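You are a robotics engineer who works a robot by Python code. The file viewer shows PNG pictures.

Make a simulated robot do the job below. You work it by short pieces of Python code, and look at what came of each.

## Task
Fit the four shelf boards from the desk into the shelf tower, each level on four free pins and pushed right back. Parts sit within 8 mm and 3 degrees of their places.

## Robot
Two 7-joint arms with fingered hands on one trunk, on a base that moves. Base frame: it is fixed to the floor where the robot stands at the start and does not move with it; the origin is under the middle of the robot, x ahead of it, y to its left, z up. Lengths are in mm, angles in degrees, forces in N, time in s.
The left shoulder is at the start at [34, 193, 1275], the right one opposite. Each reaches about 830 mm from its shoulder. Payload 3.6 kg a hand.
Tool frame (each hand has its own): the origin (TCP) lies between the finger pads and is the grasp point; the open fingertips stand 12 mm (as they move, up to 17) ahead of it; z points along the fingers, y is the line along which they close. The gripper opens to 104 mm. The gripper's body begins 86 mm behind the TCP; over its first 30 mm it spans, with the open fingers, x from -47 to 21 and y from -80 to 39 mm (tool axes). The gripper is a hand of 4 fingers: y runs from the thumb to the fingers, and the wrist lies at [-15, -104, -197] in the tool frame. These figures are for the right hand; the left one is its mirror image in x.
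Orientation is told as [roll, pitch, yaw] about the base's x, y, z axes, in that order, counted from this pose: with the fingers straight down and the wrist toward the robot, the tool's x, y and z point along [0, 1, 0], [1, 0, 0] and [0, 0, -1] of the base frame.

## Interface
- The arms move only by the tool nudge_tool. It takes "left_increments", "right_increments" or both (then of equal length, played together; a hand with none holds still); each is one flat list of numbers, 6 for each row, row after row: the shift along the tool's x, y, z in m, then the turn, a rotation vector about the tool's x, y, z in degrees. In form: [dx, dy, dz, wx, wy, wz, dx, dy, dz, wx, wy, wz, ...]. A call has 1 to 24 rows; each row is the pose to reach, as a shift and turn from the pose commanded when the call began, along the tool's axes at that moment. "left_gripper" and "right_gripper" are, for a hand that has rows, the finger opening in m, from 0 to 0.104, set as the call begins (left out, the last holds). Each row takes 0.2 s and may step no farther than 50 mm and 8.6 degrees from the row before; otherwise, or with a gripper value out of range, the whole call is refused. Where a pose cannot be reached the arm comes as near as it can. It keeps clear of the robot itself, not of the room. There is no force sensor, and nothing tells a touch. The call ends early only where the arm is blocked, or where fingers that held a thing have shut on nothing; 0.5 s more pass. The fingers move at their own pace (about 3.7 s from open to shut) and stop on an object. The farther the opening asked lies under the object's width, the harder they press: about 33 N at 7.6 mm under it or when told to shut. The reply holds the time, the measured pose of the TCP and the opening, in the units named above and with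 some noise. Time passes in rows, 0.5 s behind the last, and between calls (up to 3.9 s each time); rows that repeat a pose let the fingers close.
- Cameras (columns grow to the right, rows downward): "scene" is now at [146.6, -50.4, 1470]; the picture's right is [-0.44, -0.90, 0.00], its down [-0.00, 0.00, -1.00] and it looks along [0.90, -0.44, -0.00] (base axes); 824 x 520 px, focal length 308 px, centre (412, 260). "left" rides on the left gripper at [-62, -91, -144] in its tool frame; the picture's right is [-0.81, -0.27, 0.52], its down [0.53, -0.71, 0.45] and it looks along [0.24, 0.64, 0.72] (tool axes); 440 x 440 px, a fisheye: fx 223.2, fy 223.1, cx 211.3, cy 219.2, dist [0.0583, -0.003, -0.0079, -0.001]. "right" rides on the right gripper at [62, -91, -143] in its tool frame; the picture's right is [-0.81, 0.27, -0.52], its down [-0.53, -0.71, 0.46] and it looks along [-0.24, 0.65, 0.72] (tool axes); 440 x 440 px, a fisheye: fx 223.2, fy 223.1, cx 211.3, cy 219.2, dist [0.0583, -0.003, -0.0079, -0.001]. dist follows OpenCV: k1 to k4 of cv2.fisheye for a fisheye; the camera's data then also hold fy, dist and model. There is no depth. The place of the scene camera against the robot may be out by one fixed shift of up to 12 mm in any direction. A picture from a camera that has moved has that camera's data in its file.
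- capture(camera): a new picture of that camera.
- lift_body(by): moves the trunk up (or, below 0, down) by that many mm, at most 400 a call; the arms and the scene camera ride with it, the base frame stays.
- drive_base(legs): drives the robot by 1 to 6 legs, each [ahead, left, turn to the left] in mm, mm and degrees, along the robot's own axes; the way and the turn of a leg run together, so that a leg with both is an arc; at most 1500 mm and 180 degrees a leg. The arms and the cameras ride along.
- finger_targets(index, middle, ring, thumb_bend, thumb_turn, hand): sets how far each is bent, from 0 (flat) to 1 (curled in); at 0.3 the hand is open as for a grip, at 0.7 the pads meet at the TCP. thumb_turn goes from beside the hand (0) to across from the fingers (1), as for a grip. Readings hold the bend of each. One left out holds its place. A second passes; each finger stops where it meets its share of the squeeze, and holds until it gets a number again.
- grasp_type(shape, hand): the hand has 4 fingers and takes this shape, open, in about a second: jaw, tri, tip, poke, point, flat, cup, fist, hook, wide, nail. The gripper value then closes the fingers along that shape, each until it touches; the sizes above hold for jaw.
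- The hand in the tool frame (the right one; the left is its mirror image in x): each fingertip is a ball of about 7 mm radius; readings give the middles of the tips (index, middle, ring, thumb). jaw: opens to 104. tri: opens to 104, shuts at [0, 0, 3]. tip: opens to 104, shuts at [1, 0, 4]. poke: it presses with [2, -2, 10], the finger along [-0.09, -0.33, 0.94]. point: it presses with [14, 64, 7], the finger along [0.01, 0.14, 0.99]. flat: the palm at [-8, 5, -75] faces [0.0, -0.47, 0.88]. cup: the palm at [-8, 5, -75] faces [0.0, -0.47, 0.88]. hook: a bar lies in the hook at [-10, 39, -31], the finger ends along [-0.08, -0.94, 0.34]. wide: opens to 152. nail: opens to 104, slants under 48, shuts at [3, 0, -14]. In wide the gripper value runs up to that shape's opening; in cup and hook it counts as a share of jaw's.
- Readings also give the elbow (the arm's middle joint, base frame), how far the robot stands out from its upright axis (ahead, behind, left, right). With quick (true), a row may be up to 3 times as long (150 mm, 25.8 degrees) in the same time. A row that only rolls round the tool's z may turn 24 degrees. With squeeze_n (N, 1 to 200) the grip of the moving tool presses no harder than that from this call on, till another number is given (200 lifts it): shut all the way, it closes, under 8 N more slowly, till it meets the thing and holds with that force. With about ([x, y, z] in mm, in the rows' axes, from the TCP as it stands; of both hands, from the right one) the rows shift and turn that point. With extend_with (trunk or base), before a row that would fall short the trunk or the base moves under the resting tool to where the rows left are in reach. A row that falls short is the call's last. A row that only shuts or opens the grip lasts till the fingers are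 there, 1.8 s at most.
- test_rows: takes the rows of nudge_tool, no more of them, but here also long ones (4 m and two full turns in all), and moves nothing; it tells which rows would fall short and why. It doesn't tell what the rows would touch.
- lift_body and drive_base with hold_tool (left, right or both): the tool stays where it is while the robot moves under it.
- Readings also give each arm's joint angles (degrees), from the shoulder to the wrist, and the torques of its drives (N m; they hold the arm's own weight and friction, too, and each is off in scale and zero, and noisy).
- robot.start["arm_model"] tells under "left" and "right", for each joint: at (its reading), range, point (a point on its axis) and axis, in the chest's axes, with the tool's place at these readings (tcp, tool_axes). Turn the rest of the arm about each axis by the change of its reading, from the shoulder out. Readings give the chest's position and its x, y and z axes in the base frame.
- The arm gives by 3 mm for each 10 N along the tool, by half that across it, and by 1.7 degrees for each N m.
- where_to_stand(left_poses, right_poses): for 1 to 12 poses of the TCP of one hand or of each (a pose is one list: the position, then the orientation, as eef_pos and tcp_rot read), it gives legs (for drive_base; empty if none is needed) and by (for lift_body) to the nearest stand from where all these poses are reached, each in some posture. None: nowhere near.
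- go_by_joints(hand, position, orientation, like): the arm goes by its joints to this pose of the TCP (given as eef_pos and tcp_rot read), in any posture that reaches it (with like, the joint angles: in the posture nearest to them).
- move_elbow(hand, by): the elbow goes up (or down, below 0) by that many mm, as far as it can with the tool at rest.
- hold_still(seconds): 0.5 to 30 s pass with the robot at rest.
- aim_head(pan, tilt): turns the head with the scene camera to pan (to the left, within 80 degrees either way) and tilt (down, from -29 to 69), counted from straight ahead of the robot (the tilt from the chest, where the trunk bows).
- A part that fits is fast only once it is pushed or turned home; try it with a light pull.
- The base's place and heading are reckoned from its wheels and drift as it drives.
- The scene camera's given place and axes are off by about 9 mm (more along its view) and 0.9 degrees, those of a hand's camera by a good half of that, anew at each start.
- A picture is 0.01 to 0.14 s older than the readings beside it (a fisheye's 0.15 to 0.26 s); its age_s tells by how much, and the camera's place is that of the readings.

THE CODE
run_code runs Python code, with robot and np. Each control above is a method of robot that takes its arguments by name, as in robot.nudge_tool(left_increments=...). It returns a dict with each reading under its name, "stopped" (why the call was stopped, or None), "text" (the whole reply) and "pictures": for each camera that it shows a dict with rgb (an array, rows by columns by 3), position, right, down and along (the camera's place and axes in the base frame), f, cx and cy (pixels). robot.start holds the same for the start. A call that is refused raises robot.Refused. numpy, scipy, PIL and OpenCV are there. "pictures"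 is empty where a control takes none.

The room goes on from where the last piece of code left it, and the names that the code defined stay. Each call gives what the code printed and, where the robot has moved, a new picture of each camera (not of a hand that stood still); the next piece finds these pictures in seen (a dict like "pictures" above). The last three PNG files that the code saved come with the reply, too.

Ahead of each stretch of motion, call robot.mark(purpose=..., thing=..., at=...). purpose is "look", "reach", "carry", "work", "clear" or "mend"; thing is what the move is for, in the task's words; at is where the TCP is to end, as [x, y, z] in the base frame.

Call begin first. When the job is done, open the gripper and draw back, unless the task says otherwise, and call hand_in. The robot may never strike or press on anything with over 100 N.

Request:
begin()

```text
The code runs in /workdir/runs/start0.
t: 0.0
left_eef_pos: [487.5, 3.6, 980.3]
left_tcp_rot: [0.0, -0.1, 0.0]
left_width: 103.5
left_shape: jaw
left_bend: [0.3, 0.3, 0.3, 0.3, 0.97]
left_fingertips: [[-6.5, 58.9, 2.1], [10.9, 58.6, 4.0], [27.8, 60.1, -1.3], [0.4, -59.4, 1.3]]
left_joint angles: [75.2, 23.2, -72.5, 107.4, 28.4, -91.9, 72.7]
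left_joint torques: [16.61, -0.63, 4.51, 2.7, -0.58, 0.24, -0.04]
left_elbow: [295.4, 290.2, 1134.5]
right_eef_pos: [372.4, -446.5, 982.0]
right_tcp_rot: [0.0, 0.0, 0.0]
right_width: 103.8
right_shape: jaw
right_bend: [0.3, 0.3, 0.3, 0.3, 0.97]
right_fingertips: [[6.7, 58.3, 3.6], [-11.2, 59.0, 4.2], [-27.8, 57.5, 0.1], [0.3, -58.1, 2.3]]
right_joint angles: [7.0, 116.5, -35.3, 115.6, 37.1, -9.2, 74.8]
right_joint torques: [7.23, 11.92, 4.99, -2.0, -0.06, 0.21, 0.03]
right_elbow: [78.7, -479.9, 1398.1]
trunk travel left (down, up): [-498.0, 38.0]
robot x, y, heading: [1.1, 2.1, -0.0]
stands out: [564.0, 260.0, 354.0, 561.0]
chest position: [14.9, 0.3, 1280.5]
chest axes: [[0.9627, 0.0, -0.2705], [0.0, 1.0, 0.0], [0.2705, 0.0, 0.9627]]
head pan, tilt: [-26.0, 0.2]
at 0 s; pictures: scene, right, left
```

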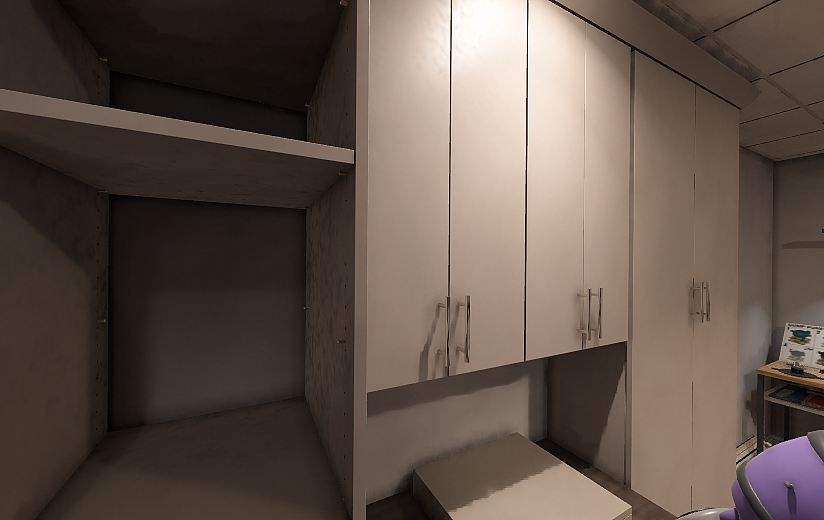

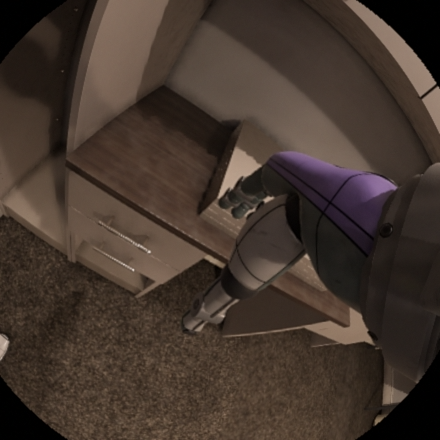

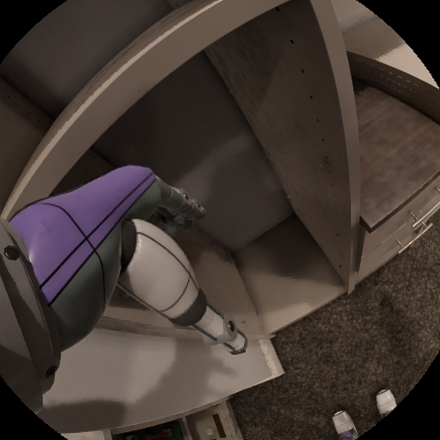

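```python
import pprint
s=robot.start
for k,v in s.items():
    if k=='pictures':
        for c,p in v.items():
            print(c,{kk:(vv if kk!='rgb' else vv.shape) for kk,vv in p.items()})
    elif k=='text': pass
    else:
        print(k, v)
print([m for m in dir(robot) if not m.startswith('_')])
```

```text
stopped None
t 0.0
left_eef_pos [487.5, 3.6, 980.3]
left_tcp_rot [0.0, -0.1, 0.0]
left_width 103.5
left_shape jaw
left_bend [0.3, 0.3, 0.3, 0.3, 0.97]
left_fingertips [[-6.5, 58.9, 2.1], [10.9, 58.6, 4.0], [27.8, 60.1, -1.3], [0.4, -59.4, 1.3]]
left_joint angles [75.2, 23.2, -72.5, 107.4, 28.4, -91.9, 72.7]
left_joint torques [16.61, -0.63, 4.51, 2.7, -0.58, 0.24, -0.04]
left_elbow [295.4, 290.2, 1134.5]
right_eef_pos [372.4, -446.5, 982.0]
right_tcp_rot [0.0, 0.0, 0.0]
right_width 103.8
right_shape jaw
right_bend [0.3, 0.3, 0.3, 0.3, 0.97]
right_fingertips [[6.7, 58.3, 3.6], [-11.2, 59.0, 4.2], [-27.8, 57.5, 0.1], [0.3, -58.1, 2.3]]
right_joint angles [7.0, 116.5, -35.3, 115.6, 37.1, -9.2, 74.8]
right_joint torques [7.23, 11.92, 4.99, -2.0, -0.06, 0.21, 0.03]
right_elbow [78.7, -479.9, 1398.1]
trunk travel left (down, up) [-498.0, 38.0]
robot x, y, heading [1.1, 2.1, -0.0]
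stands out [564.0, 260.0, 354.0, 561.0]
chest position [14.9, 0.3, 1280.5]
chest axes [[0.9627, 0.0, -0.2705], [0.0, 1.0, 0.0], [0.2705, 0.0, 0.9627]]
head pan, tilt [-26.0, 0.2]
scene {'position': array([ 146.6,  -50.4, 1470. ]), 'right': array([-0.4388, -0.8986,  0.    ]), 'down': array([-0.003 ,  0.0015, -1.    ]), 'along': array([ 0.8986, -0.4388, -0.0034]), 'f': 307.6, 'cx': 412.0, 'cy': 260.0, 'age_s': 0.037, 'rgb': (520, 824, 3)}
right {'position': array([ 281.1, -383.7, 1125.7]), 'right': array([ 0.2737, -0.8104,  0.518 ]), 'down': array([-0.7132, -0.5324, -0.4561]), 'along': array([ 0.6454, -0.2446, -0.7236]), 'f': 223.2, 'cx': 211.3, 'cy': 219.2, 'fy': 223.1, 'dist': array([ 0.0583, -0.003 , -0.0079, -0.001 ]), 'model': 'fisheye', 'age_s': 0.164, 'rgb': (440, 440, 3)}
left {'position': array([ 397.3,  -58.4, 1123.9]), 'right': array([-0.274 , -0.8098, -0.5189]), 'down': array([-0.7143,  0.5326, -0.454 ]), 'along': array([ 0.644 ,  0.2462, -0.7244]), 'f': 223.2, 'cx': 211.3, 'cy': 219.2, 'fy': 223.1, 'dist': array([ 0.0583, -0.003 , -0.0079, -0.001 ]), 'model': 'fisheye', 'age_s': 0.185, 'rgb': (440, 440, 3)}
arm_model {'left': {'at': [75.23, 23.22, -72.52, 107.41, 28.38, -91.91, 72.74], 'range': [[-66.0, 170.0], [-23.0, 147.0], [-147.0, 147.0], [2.0, 144.0], [-164.0, 164.0], [-115.0, 115.0], [-172.0, 172.0]], 'point': [[20.0, 124.6, 0.0], [20.0, 192.6, 0.0], [103.2, 229.5, -21.9], [310.1, 290.0, -67.4], [352.8, 205.4, -48.7], [383.0, 18.5, 1.4], [426.7, 18.5, -32.0]], 'axis': [[0.0, -1.0, 0.0], [0.255, 0.0, 0.9669], [-0.8886, -0.3942, 0.2344], [-0.1288, -0.276, -0.9525], [-0.154, 0.9544, -0.2557], [-0.579, -0.2969, -0.7593], [-0.7951, -0.0007, 0.6065]], 'slides': [False, False, False, False, False, False, False], 'tcp': [536.8, 3.6, -160.3], 'tool_axes': [[-0.0007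, 1.0, 0.0002], [0.9629, 0.0006, 0.27], [0.27, 0.0004, -0.9629]]}, 'right': {'at': [7.0, 116.55, -35.28, 115.62, 37.08, -9.19, 74.79], 'range': [[-66.0, 170.0], [-23.0, 147.0], [-147.0, 147.0], [2.0, 144.0], [-164.0, 164.0], [-115.0, 115.0], [-172.0, 172.0]], 'point': [[20.0, -124.6, 0.0], [20.0, -192.6, 0.0], [14.9, -276.3, 41.5], [28.5, -479.2, 126.4], [112.8, -491.8, 80.8], [271.6, -461.7, -29.8], [315.4, -461.7, -63.1]], 'axis': [[0.0, -1.0, 0.0], [-0.9925, 0.0, -0.1219], [-0.0545, -0.8946, 0.4436], [0.4842, 0.3649, 0.7952], [0.811, 0.154, -0.5645], [0.5843, -0.2626, 0.7679], [0.7958, -0.0001, -0.6056]], 'slides': [False, False, False, False, False, False, False], 'tcp': [425.6, -446.7, -191.3], 'tool_axes': [[0.0002, 1.0, 0.0001], [0.9626, -0.0002, 0.2711], [0.2711, 0.0001, -0.9626]]}}
['Refused', 'start']
at 0 s; pictures: none, as the robot has not moved
```

```python
import cv2, os, pickle
from PIL import Image
from scipy.spatial.transform import Rotation as Rot
from scipy.optimize import least_squares
np.set_printoptions(precision=1,suppress=True,linewidth=150)
P={}
def grab(cam,name,n=6):
    ims=[];r=None
    for i in range(n):
        r=robot.capture(camera=cam); p=r['pictures'][cam]; ims.append(p['rgb'].astype(np.float32))
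    p=dict(p); p['rgb']=np.mean(ims,0); p['r']={k:v for k,v in r.items() if k!='pictures'}
    P[name]=p; return p
def show(p,fn,box=None,sc=2,gam=0.6,pts=None,lines=None,grid=False,norm=False):
    if isinstance(p,str): p=P[p]
    im=np.asarray(p['rgb'],np.float32)
    x0,y0,x1,y1=box if box else (0,0,im.shape[1],im.shape[0])
    im=im[y0:y1,x0:x1]/255.
    if norm:
        lo,hi=np.percentile(im,0.5),np.percentile(im,99.8); im=np.clip((im-lo)/(hi-lo),0,1)
    im=(np.clip(im,0,1)**gam*255)
    im=np.clip(cv2.resize(im,None,fx=sc,fy=sc,interpolation=cv2.INTER_CUBIC),0,255).astype(np.uint8).copy()
    T=lambda u,v:(int(round((u-x0+0.5)*sc-0.5)),int(round((v-y0+0.5)*sc-0.5)))
    if grid:
        for u in range((x0//grid+1)*grid,x1,grid):
            cv2.line(im,T(u,y0),(T(u,y0)[0],8),(255,255,0),1); cv2.putText(im,str(u),(T(u,y0)[0]-10,20),0,0.35,(255,255,0),1)
        for v in range((y0//grid+1)*grid,y1,grid):
            cv2.line(im,(0,T(x0,v)[1]),(8,T(x0,v)[1]),(255,255,0),1); cv2.putText(im,str(v),(10,T(x0,v)[1]+4),0,0.35,(255,255,0),1)
    if lines is not None:
        for a,b in lines:
            q=proj(p,np.linspace(a,b,40))
            for i in range(39):
                if np.all(np.isfinite(q[i:i+2])) and np.abs(q[i:i+2]).max()<5000: cv2.line(im,T(*q[i]),T(*q[i+1]),(0,255,0),1,cv2.LINE_AA)
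    if pts is not None:
        for q in proj(p,np.array(pts,float)):
            if np.all(np.isfinite(q)) and np.abs(q).max()<5000: cv2.circle(im,T(*q),5,(255,0,0),1)
    Image.fromarray(im).save(fn)
def ray(p,u,v):
    if isinstance(p,str): p=P[p]
    x=(u-p['cx'])/p['f']; y=(v-p['cy'])/p.get('fy',p['f'])
    if p.get('model')=='fisheye':
        td=np.hypot(x,y); k=p['dist']; t=td
        for i in range(20):
            t-= (t*(1+k[0]*t**2+k[1]*t**4+k[2]*t**6+k[3]*t**8)-td)/(1+3*k[0]*t**2+5*k[1]*t**4+7*k[2]*t**6+9*k[3]*t**8)
        d=np.array([x/td*np.sin(t),y/td*np.sin(t),np.cos(t)])
    else: d=np.array([x,y,1.]); d/=np.linalg.norm(d)
    return np.array(p['position'],float), d[0]*np.array(p['right'])+d[1]*np.array(p['down'])+d[2]*np.array(p['along'])
def proj(p,X):
    if isinstance(p,str): p=P[p]
    X=np.atleast_2d(X)-p['position']; x=X@p['right'];y=X@p['down'];z=X@p['along']
    if p.get('model')=='fisheye':
        r=np.hypot(x,y); t=np.arctan2(r,z);k=p['dist']; td=t*(1+k[0]*t**2+k[1]*t**4+k[2]*t**6+k[3]*t**8)
        o=np.c_[p['cx']+p['f']*td*x/r,p['cy']+p['fy']*td*y/r]; o[t>1.5]=np.nan; return o
    o=np.c_[p['cx']+p['f']*x/z,p['cy']+p['f']*y/z]; o[z<1]=np.nan; return o
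def hit(p,u,v,ax,val):
    o,d=ray(p,u,v); return o+d*(val-o[ax])/d[ax]
def tri(*obs):
    A=np.zeros((3,3));b=np.zeros(3);rs=[ray(*o) for o in obs]
    for o,d in rs:
        M=np.eye(3)-np.outer(d,d);A+=M;b+=M@o
    X=np.linalg.solve(A,b); return X,[round(float(np.linalg.norm(np.cross(X-o,d))),1) for o,d in rs]
grab('scene','s0');grab('left','l0');grab('right','r0')
print(P['s0']['r']['text'])
show('s0','a.png',grid=50);show('l0','b.png',sc=3,grid=20);show('r0','c.png',sc=3,grid=20)
```

```text
taken
at 0 s; pictures: a.png, b.png, c.png
```

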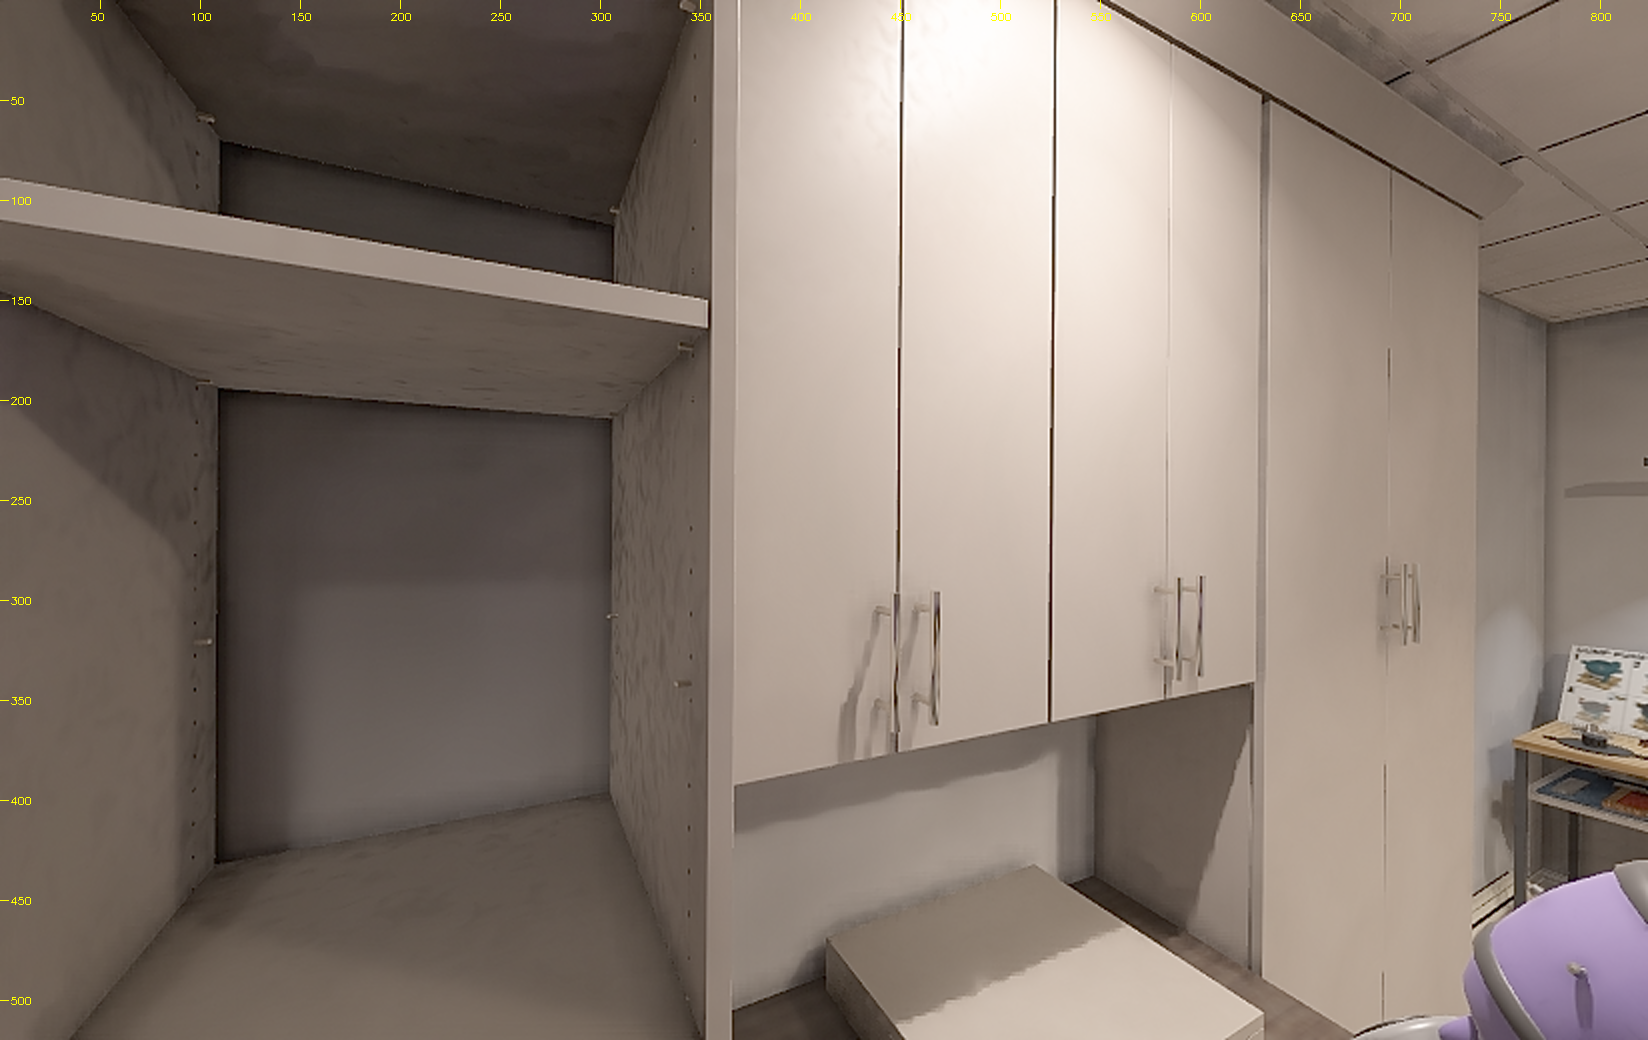

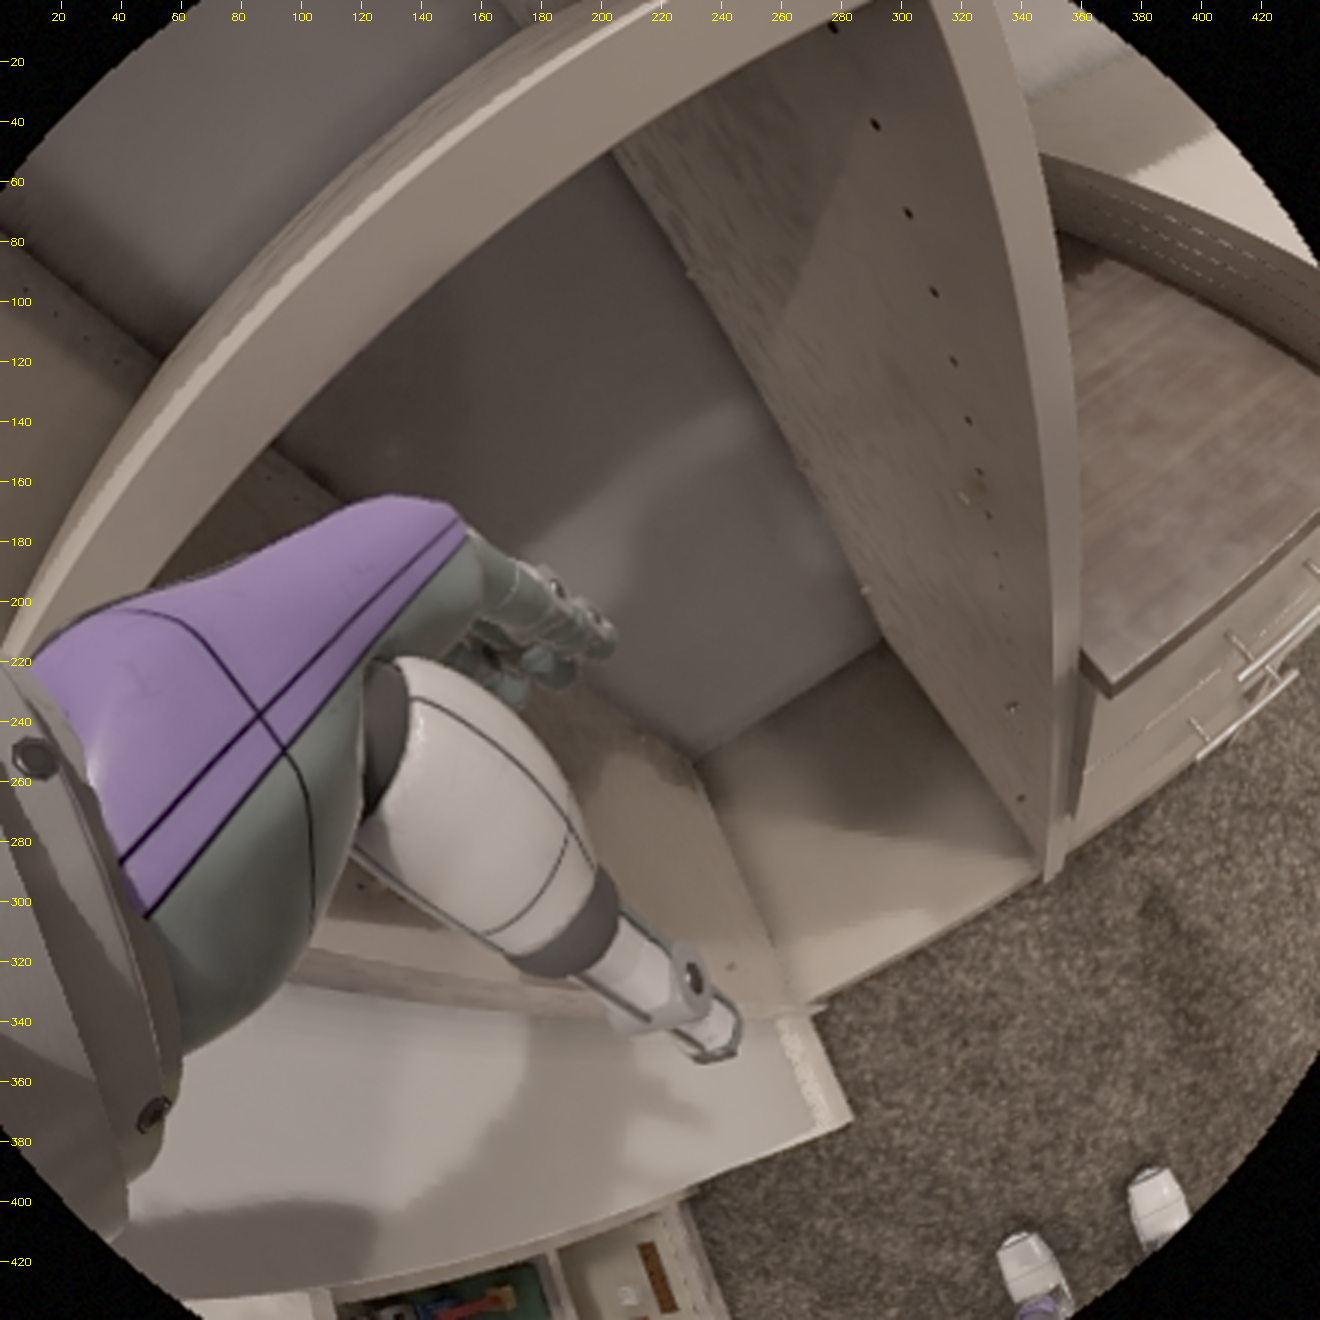

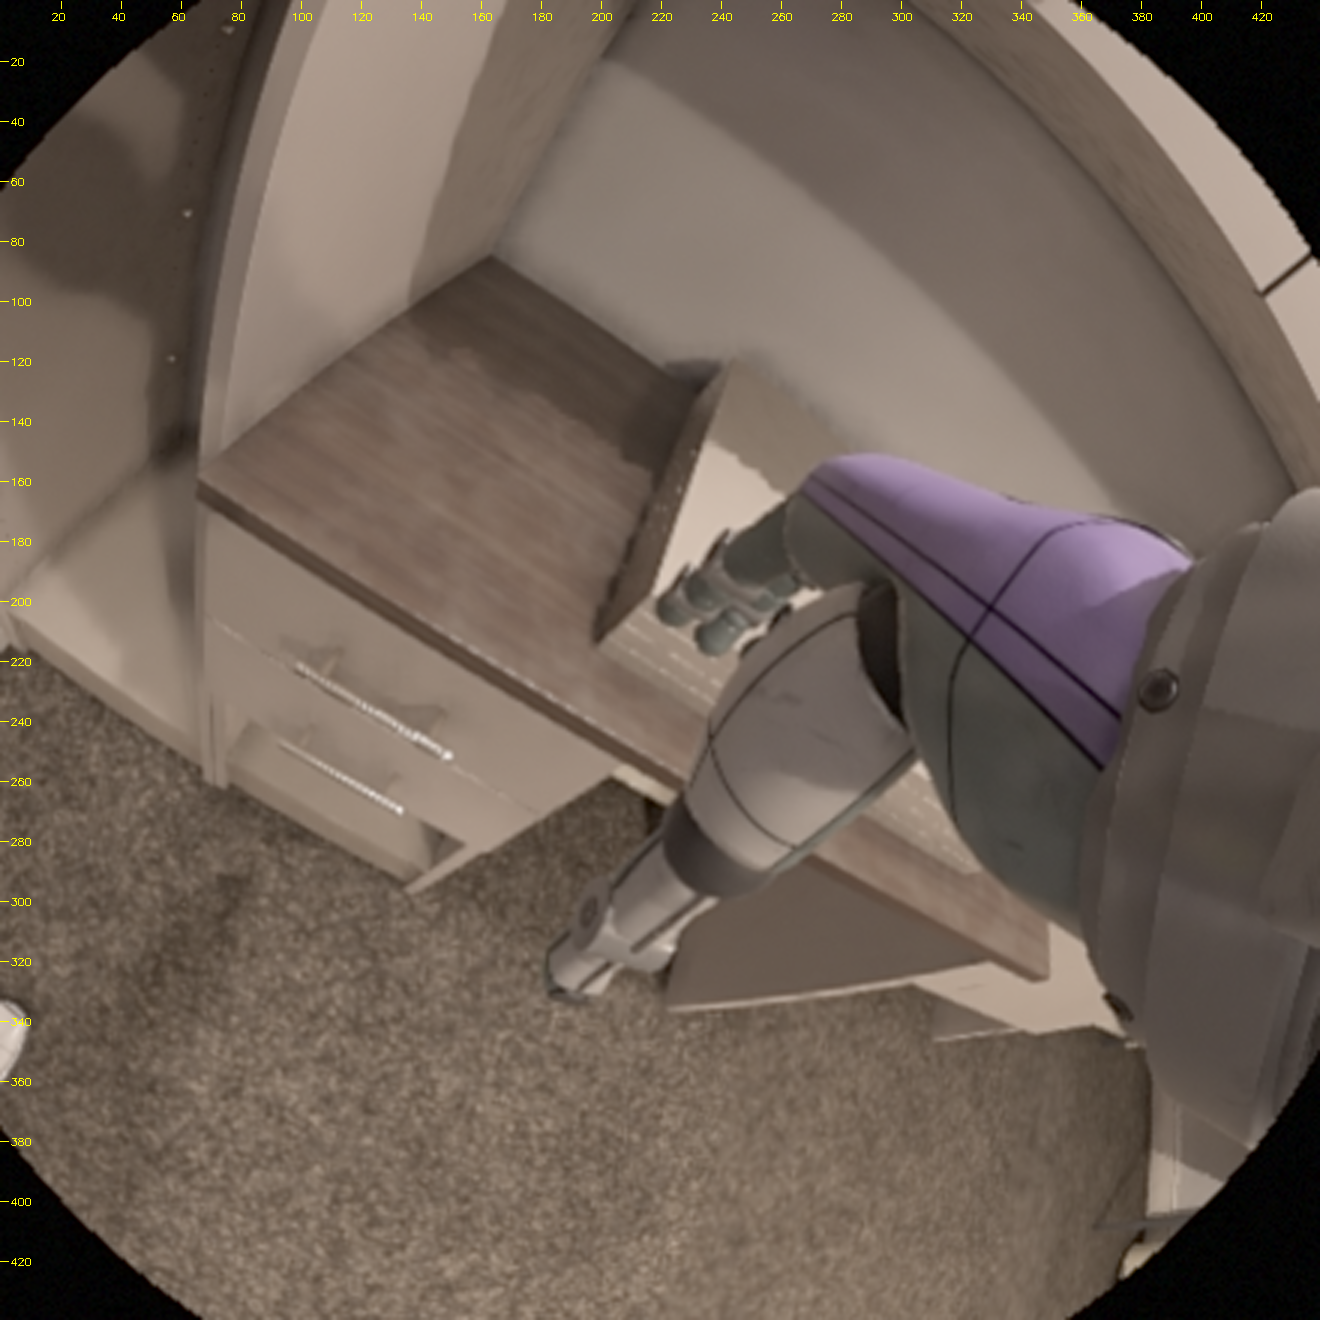

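```python
robot.mark(purpose="look",thing="shelf boards on the desk and the tower's pins",at=[372,-446,982])
r=robot.aim_head(pan=-35,tilt=35); print(r['text'])
grab('scene','s1'); show('s1','a.png',grid=50)
r=robot.aim_head(pan=5,tilt=45); print(r['text'])
grab('scene','s2'); show('s2','b.png',grid=50)
for n in ['s1','s2']: print({k:v for k,v in P[n].items() if k not in('rgb','r')})
```

```text
t: 1.4
left_eef_pos: [487.5, 3.6, 980.3]
left_tcp_rot: [0.0, -0.1, 0.0]
left_width: 103.5
left_shape: jaw
left_bend: [0.3, 0.3, 0.3, 0.3, 0.97]
left_fingertips: [[-6.5, 58.9, 2.1], [10.9, 58.6, 4.0], [27.8, 60.1, -1.3], [0.4, -59.4, 1.3]]
left_joint angles: [75.2, 23.2, -72.5, 107.4, 28.4, -91.9, 72.7]
left_joint torques: [16.58, -0.52, 4.58, 2.9, -0.56, 0.22, -0.02]
left_elbow: [295.4, 290.2, 1134.5]
right_eef_pos: [372.4, -446.5, 982.0]
right_tcp_rot: [0.0, 0.0, 0.0]
right_width: 103.8
right_shape: jaw
right_bend: [0.3, 0.3, 0.3, 0.3, 0.97]
right_fingertips: [[6.7, 58.3, 3.6], [-11.2, 59.0, 4.2], [-27.8, 57.5, 0.1], [0.3, -58.1, 2.3]]
right_joint angles: [7.0, 116.5, -35.3, 115.6, 37.1, -9.2, 74.8]
right_joint torques: [7.12, 11.85, 5.02, -2.08, -0.06, 0.21, 0.03]
right_elbow: [78.7, -479.9, 1398.1]
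trunk travel left (down, up): [-498.0, 38.0]
robot x, y, heading: [1.1, 2.1, -0.0]
stands out: [564.0, 260.0, 354.0, 561.0]
chest position: [14.9, 0.3, 1280.5]
chest axes: [[0.9627, 0.0, -0.2705], [0.0, 1.0, 0.0], [0.2705, 0.0, 0.9627]]
head pan, tilt: [-34.9, 35.1]
t: 2.9
left_eef_pos: [487.5, 3.6, 980.3]
left_tcp_rot: [0.0, -0.1, 0.0]
left_width: 103.5
left_shape: jaw
left_bend: [0.3, 0.3, 0.3, 0.3, 0.97]
left_fingertips: [[-6.5, 58.9, 2.1], [10.9, 58.6, 4.0], [27.8, 60.1, -1.3], [0.4, -59.4, 1.3]]
left_joint angles: [75.2, 23.2, -72.5, 107.4, 28.4, -91.9, 72.7]
left_joint torques: [16.38, -0.32, 4.43, 2.62, -0.57, 0.24, 0.01]
left_elbow: [295.4, 290.2, 1134.5]
right_eef_pos: [372.4, -446.5, 982.0]
right_tcp_rot: [0.0, 0.0, 0.0]
right_width: 103.8
right_shape: jaw
right_bend: [0.3, 0.3, 0.3, 0.3, 0.97]
right_fingertips: [[6.7, 58.3, 3.6], [-11.2, 59.0, 4.2], [-27.8, 57.5, 0.1], [0.3, -58.1, 2.3]]
right_joint angles: [7.0, 116.5, -35.3, 115.6, 37.1, -9.2, 74.8]
right_joint torques: [7.15, 11.81, 4.94, -2.08, -0.07, 0.23, 0.03]
right_elbow: [78.7, -479.9, 1398.1]
trunk travel left (down, up): [-498.0, 38.0]
robot x, y, heading: [1.1, 2.1, -0.0]
stands out: [564.0, 260.0, 354.0, 561.0]
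chest position: [14.9, 0.3, 1280.5]
chest axes: [[0.9627, 0.0, -0.2705], [0.0, 1.0, 0.0], [0.2705, 0.0, 0.9627]]
head pan, tilt: [5.0, 45.0]
{'position': array([ 132.2,  -62. , 1400. ]), 'right': array([-0.6, -0.8,  0. ]), 'down': array([-0.5,  0.3, -0.8]), 'along': array([ 0.7, -0.5, -0.6]), 'f': 307.6, 'cx': 412.0, 'cy': 260.0, 'age_s': 0.039}
{'position': array([ 141.9,    8.7, 1382. ]), 'right': array([ 0.1, -1. ,  0. ]), 'down': array([-0.7, -0.1, -0.7]), 'along': array([ 0.7,  0.1, -0.7]), 'f': 307.6, 'cx': 412.0, 'cy': 260.0, 'age_s': 0.044}
at 3 s; pictures: scene, a.png, b.png
```

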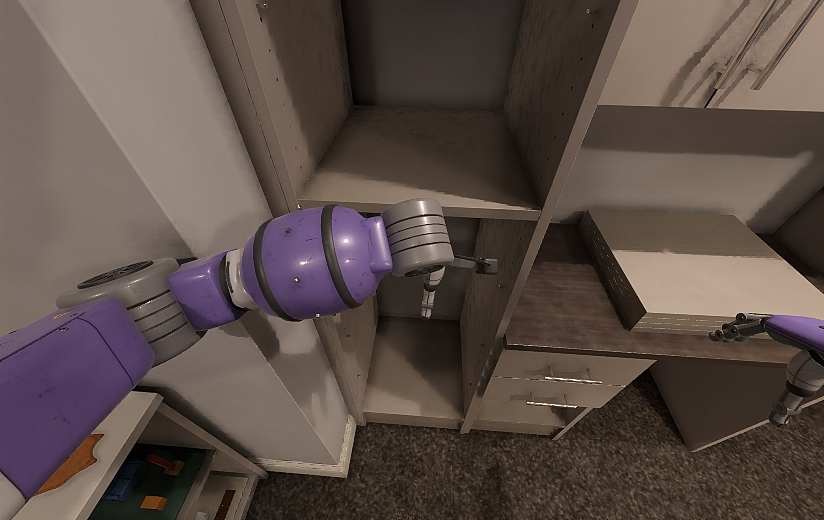

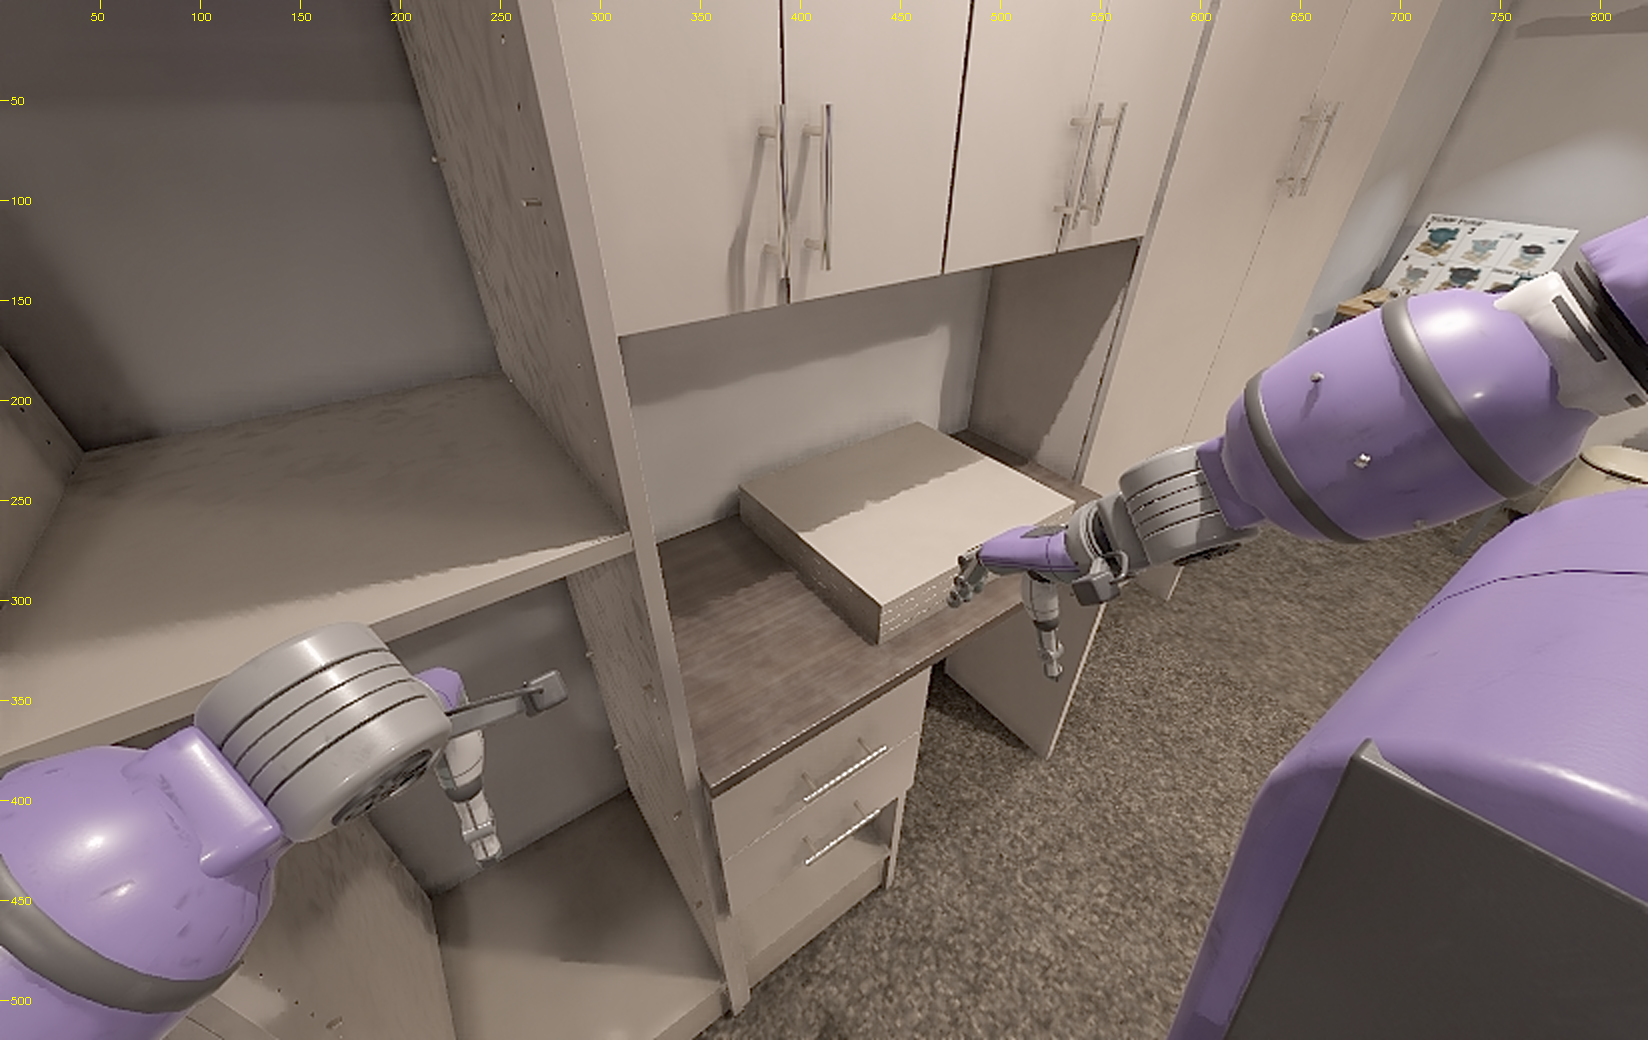

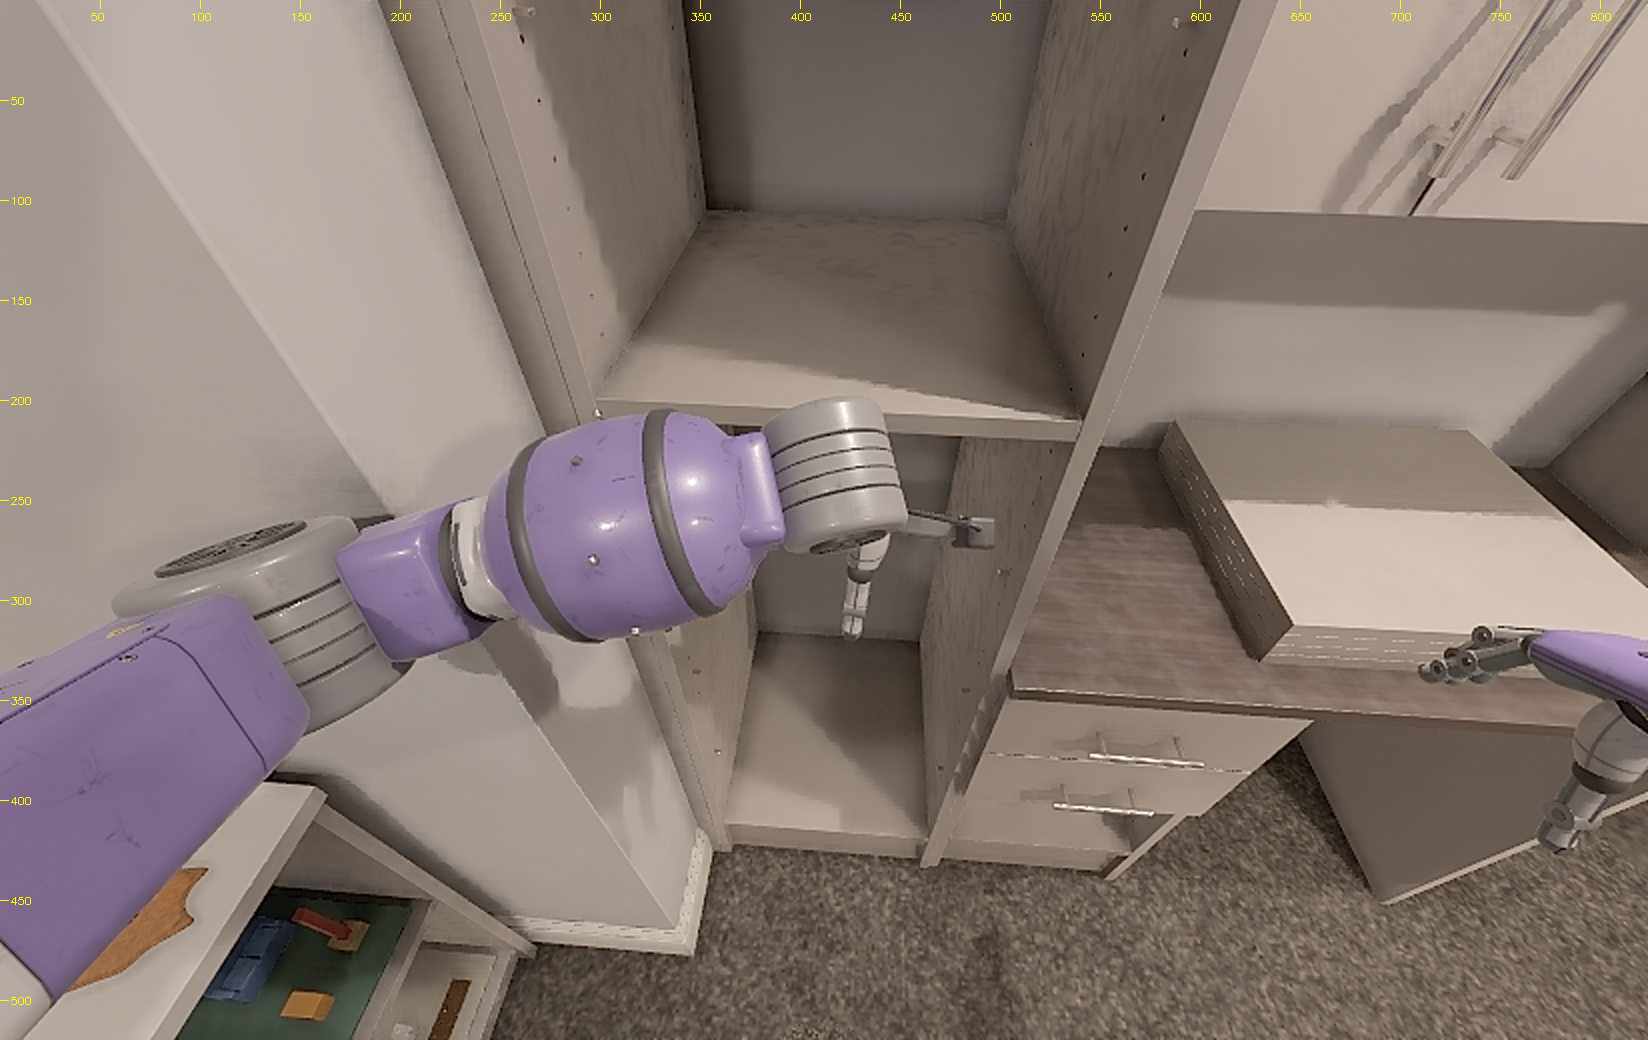

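```python
np.set_printoptions(precision=3,suppress=True,linewidth=150)
show('s1','a.png',box=(260,190,560,400),sc=5,grid=10)
show('s2','b.png',box=(320,190,560,450),sc=5,grid=10,norm=True,gam=0.8)
show('s1','c.png',box=(130,290,400,520),sc=5,grid=10,norm=True,gam=0.8)
print(tri(('s1',355,393),('s2',506,345),('l0',370,229),('r0',66,160)))
print(tri(('s1',438.5,322),('s2',629,330),('r0',199,215)))
print(tri(('s0',413,469),('s1',369,242),('s2',587,210),('r0',245,119)))
```

```text
(array([ 522.726, -180.419,  755.858]), [6.7, 10.5, 7.2, 7.3])
(array([ 595.864, -476.984,  748.616]), [1.5, 9.8, 9.0])
(array([ 969.655, -460.86 ,  834.734]), [6.7, 2.3, 13.8, 9.3])
at 3 s; pictures: a.png, b.png, c.png
```

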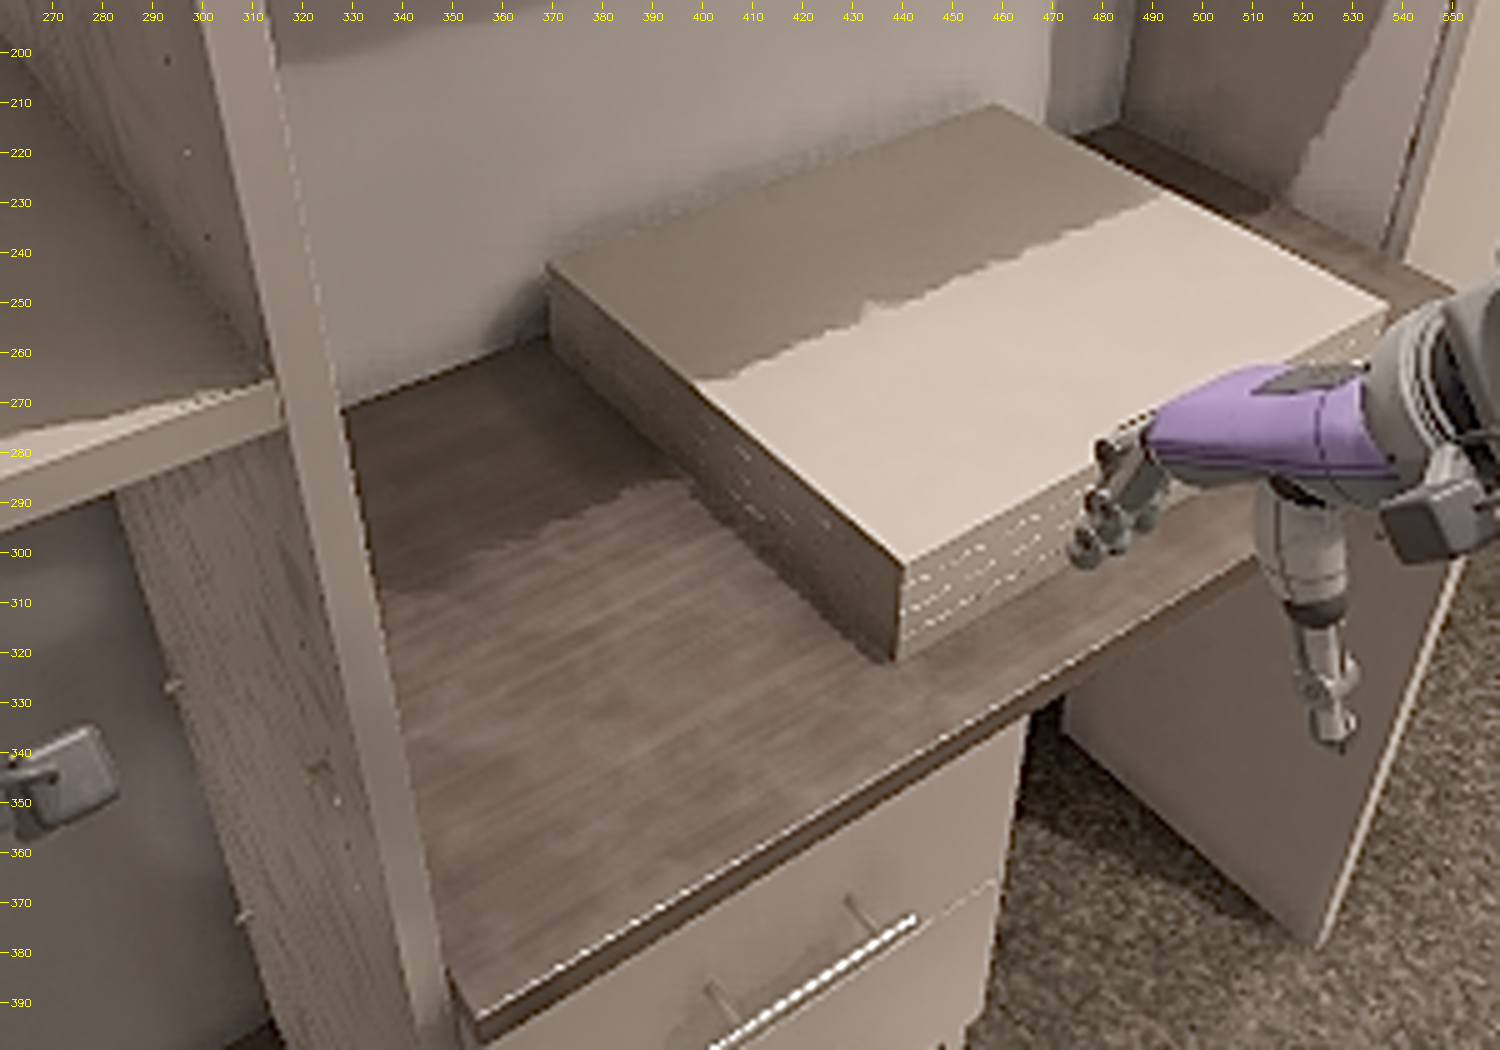

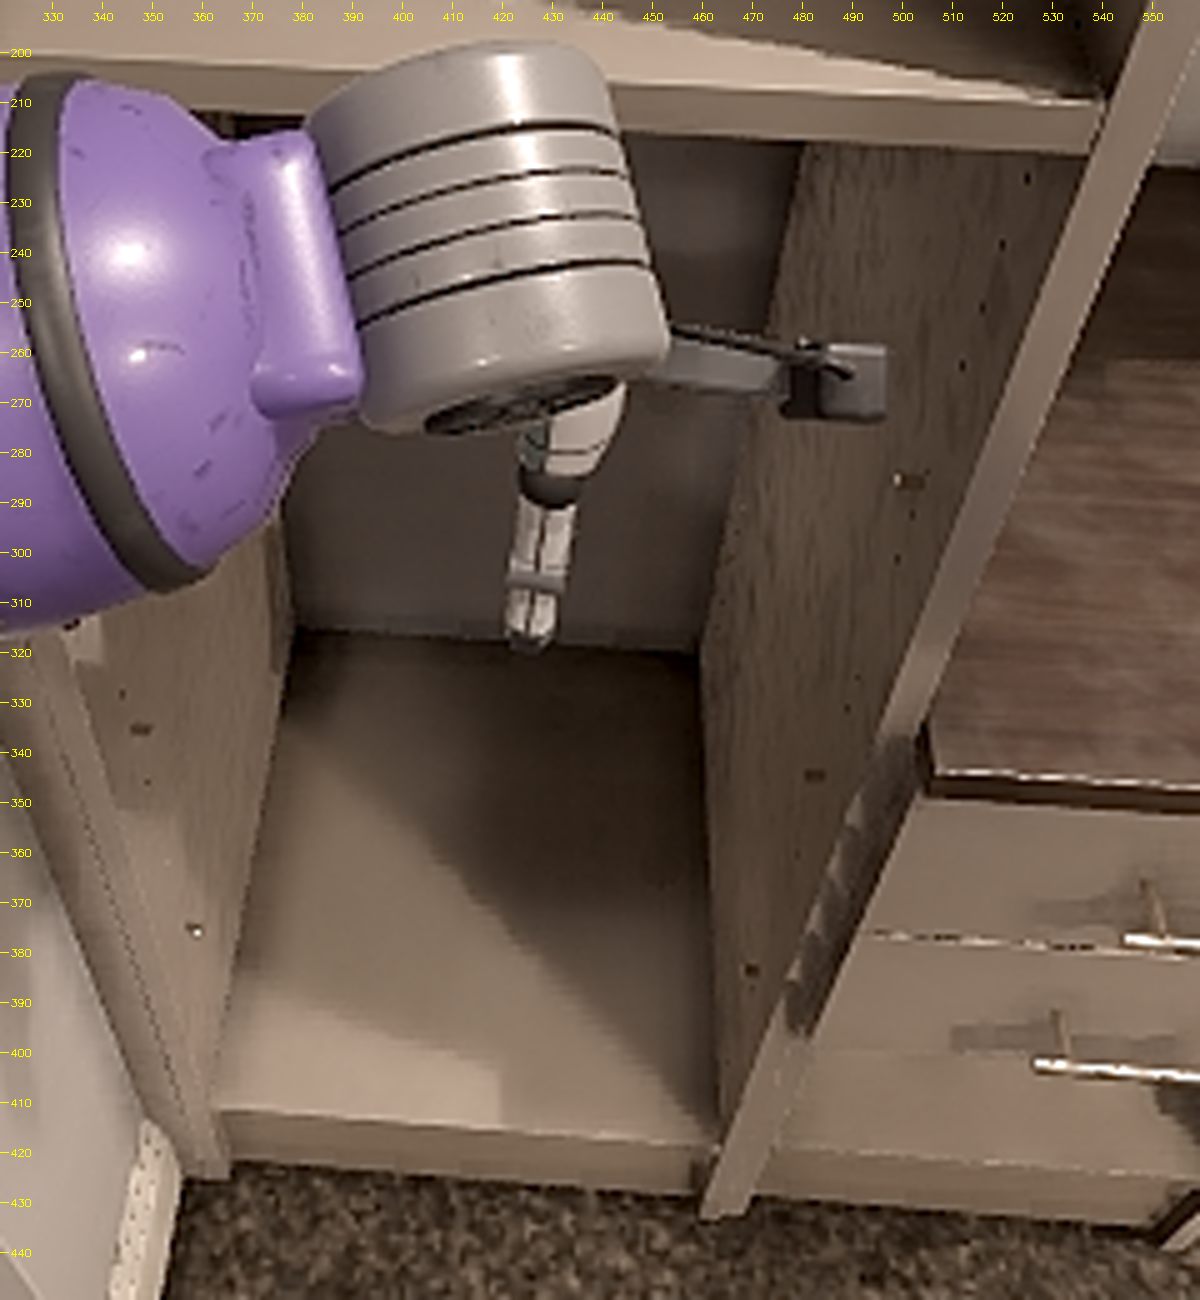

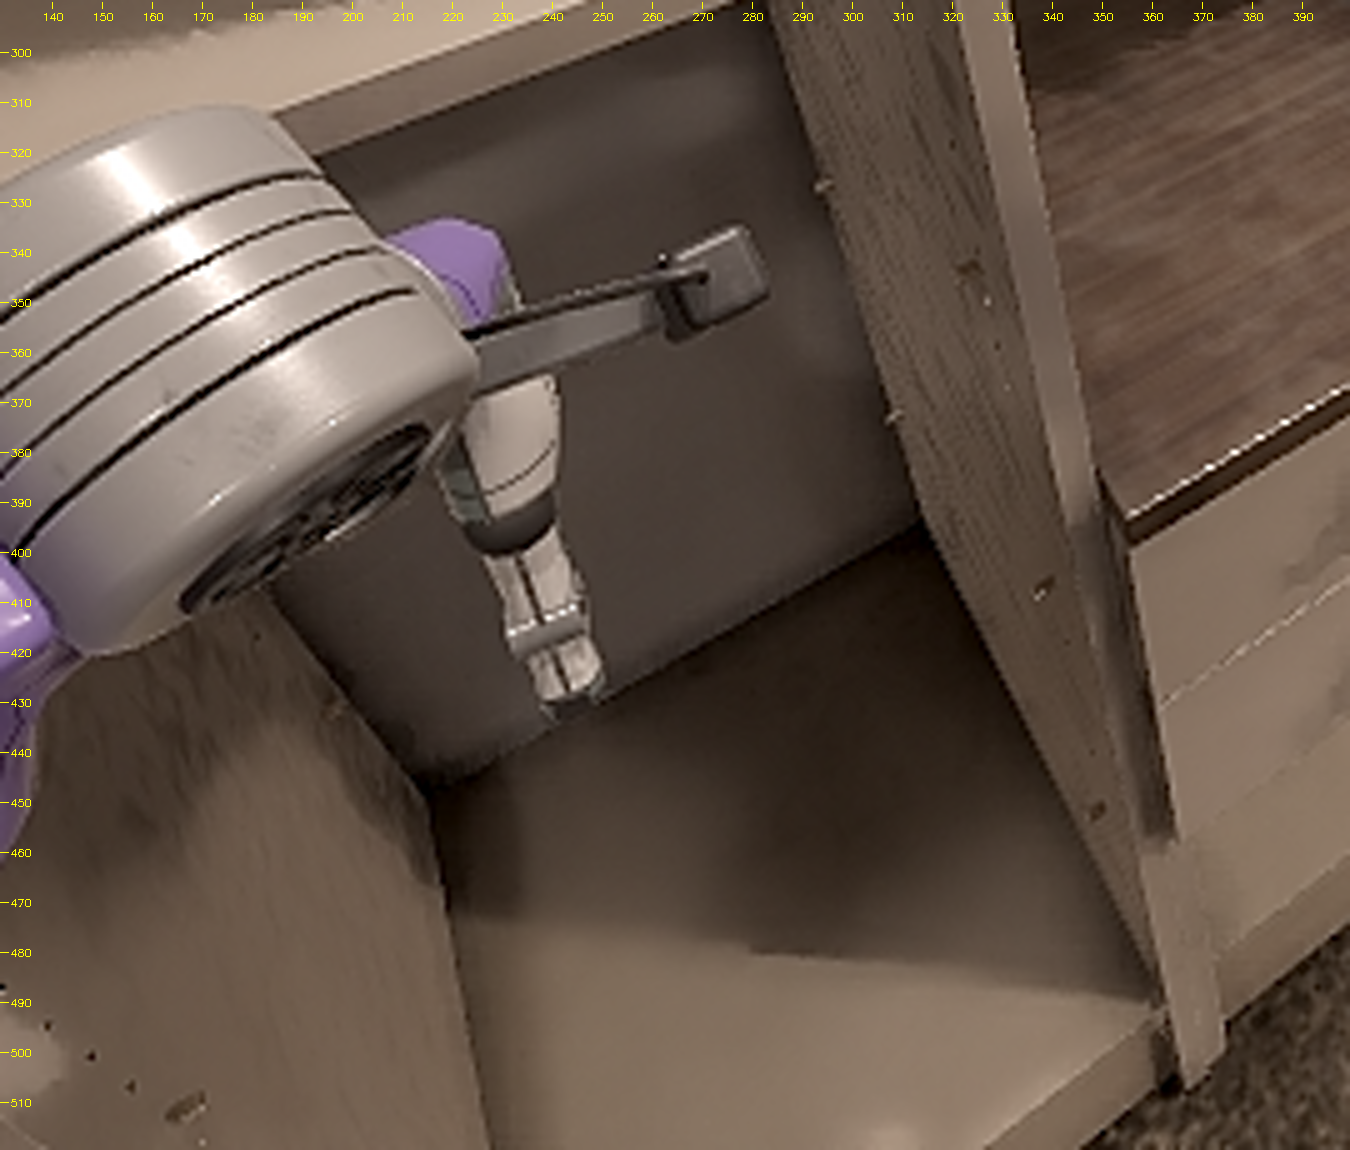

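```python
show('s0','a.png',box=(80,130,380,450),sc=4,grid=10,norm=True,gam=0.6)
show('r0','b.png',box=(0,0,280,300),sc=5,grid=10,norm=True,gam=0.8)
show('l0','c.png',box=(200,60,440,360),sc=5,grid=10,norm=True,gam=0.8)
```

```text
at 3 s; pictures: a.png, b.png, c.png
```

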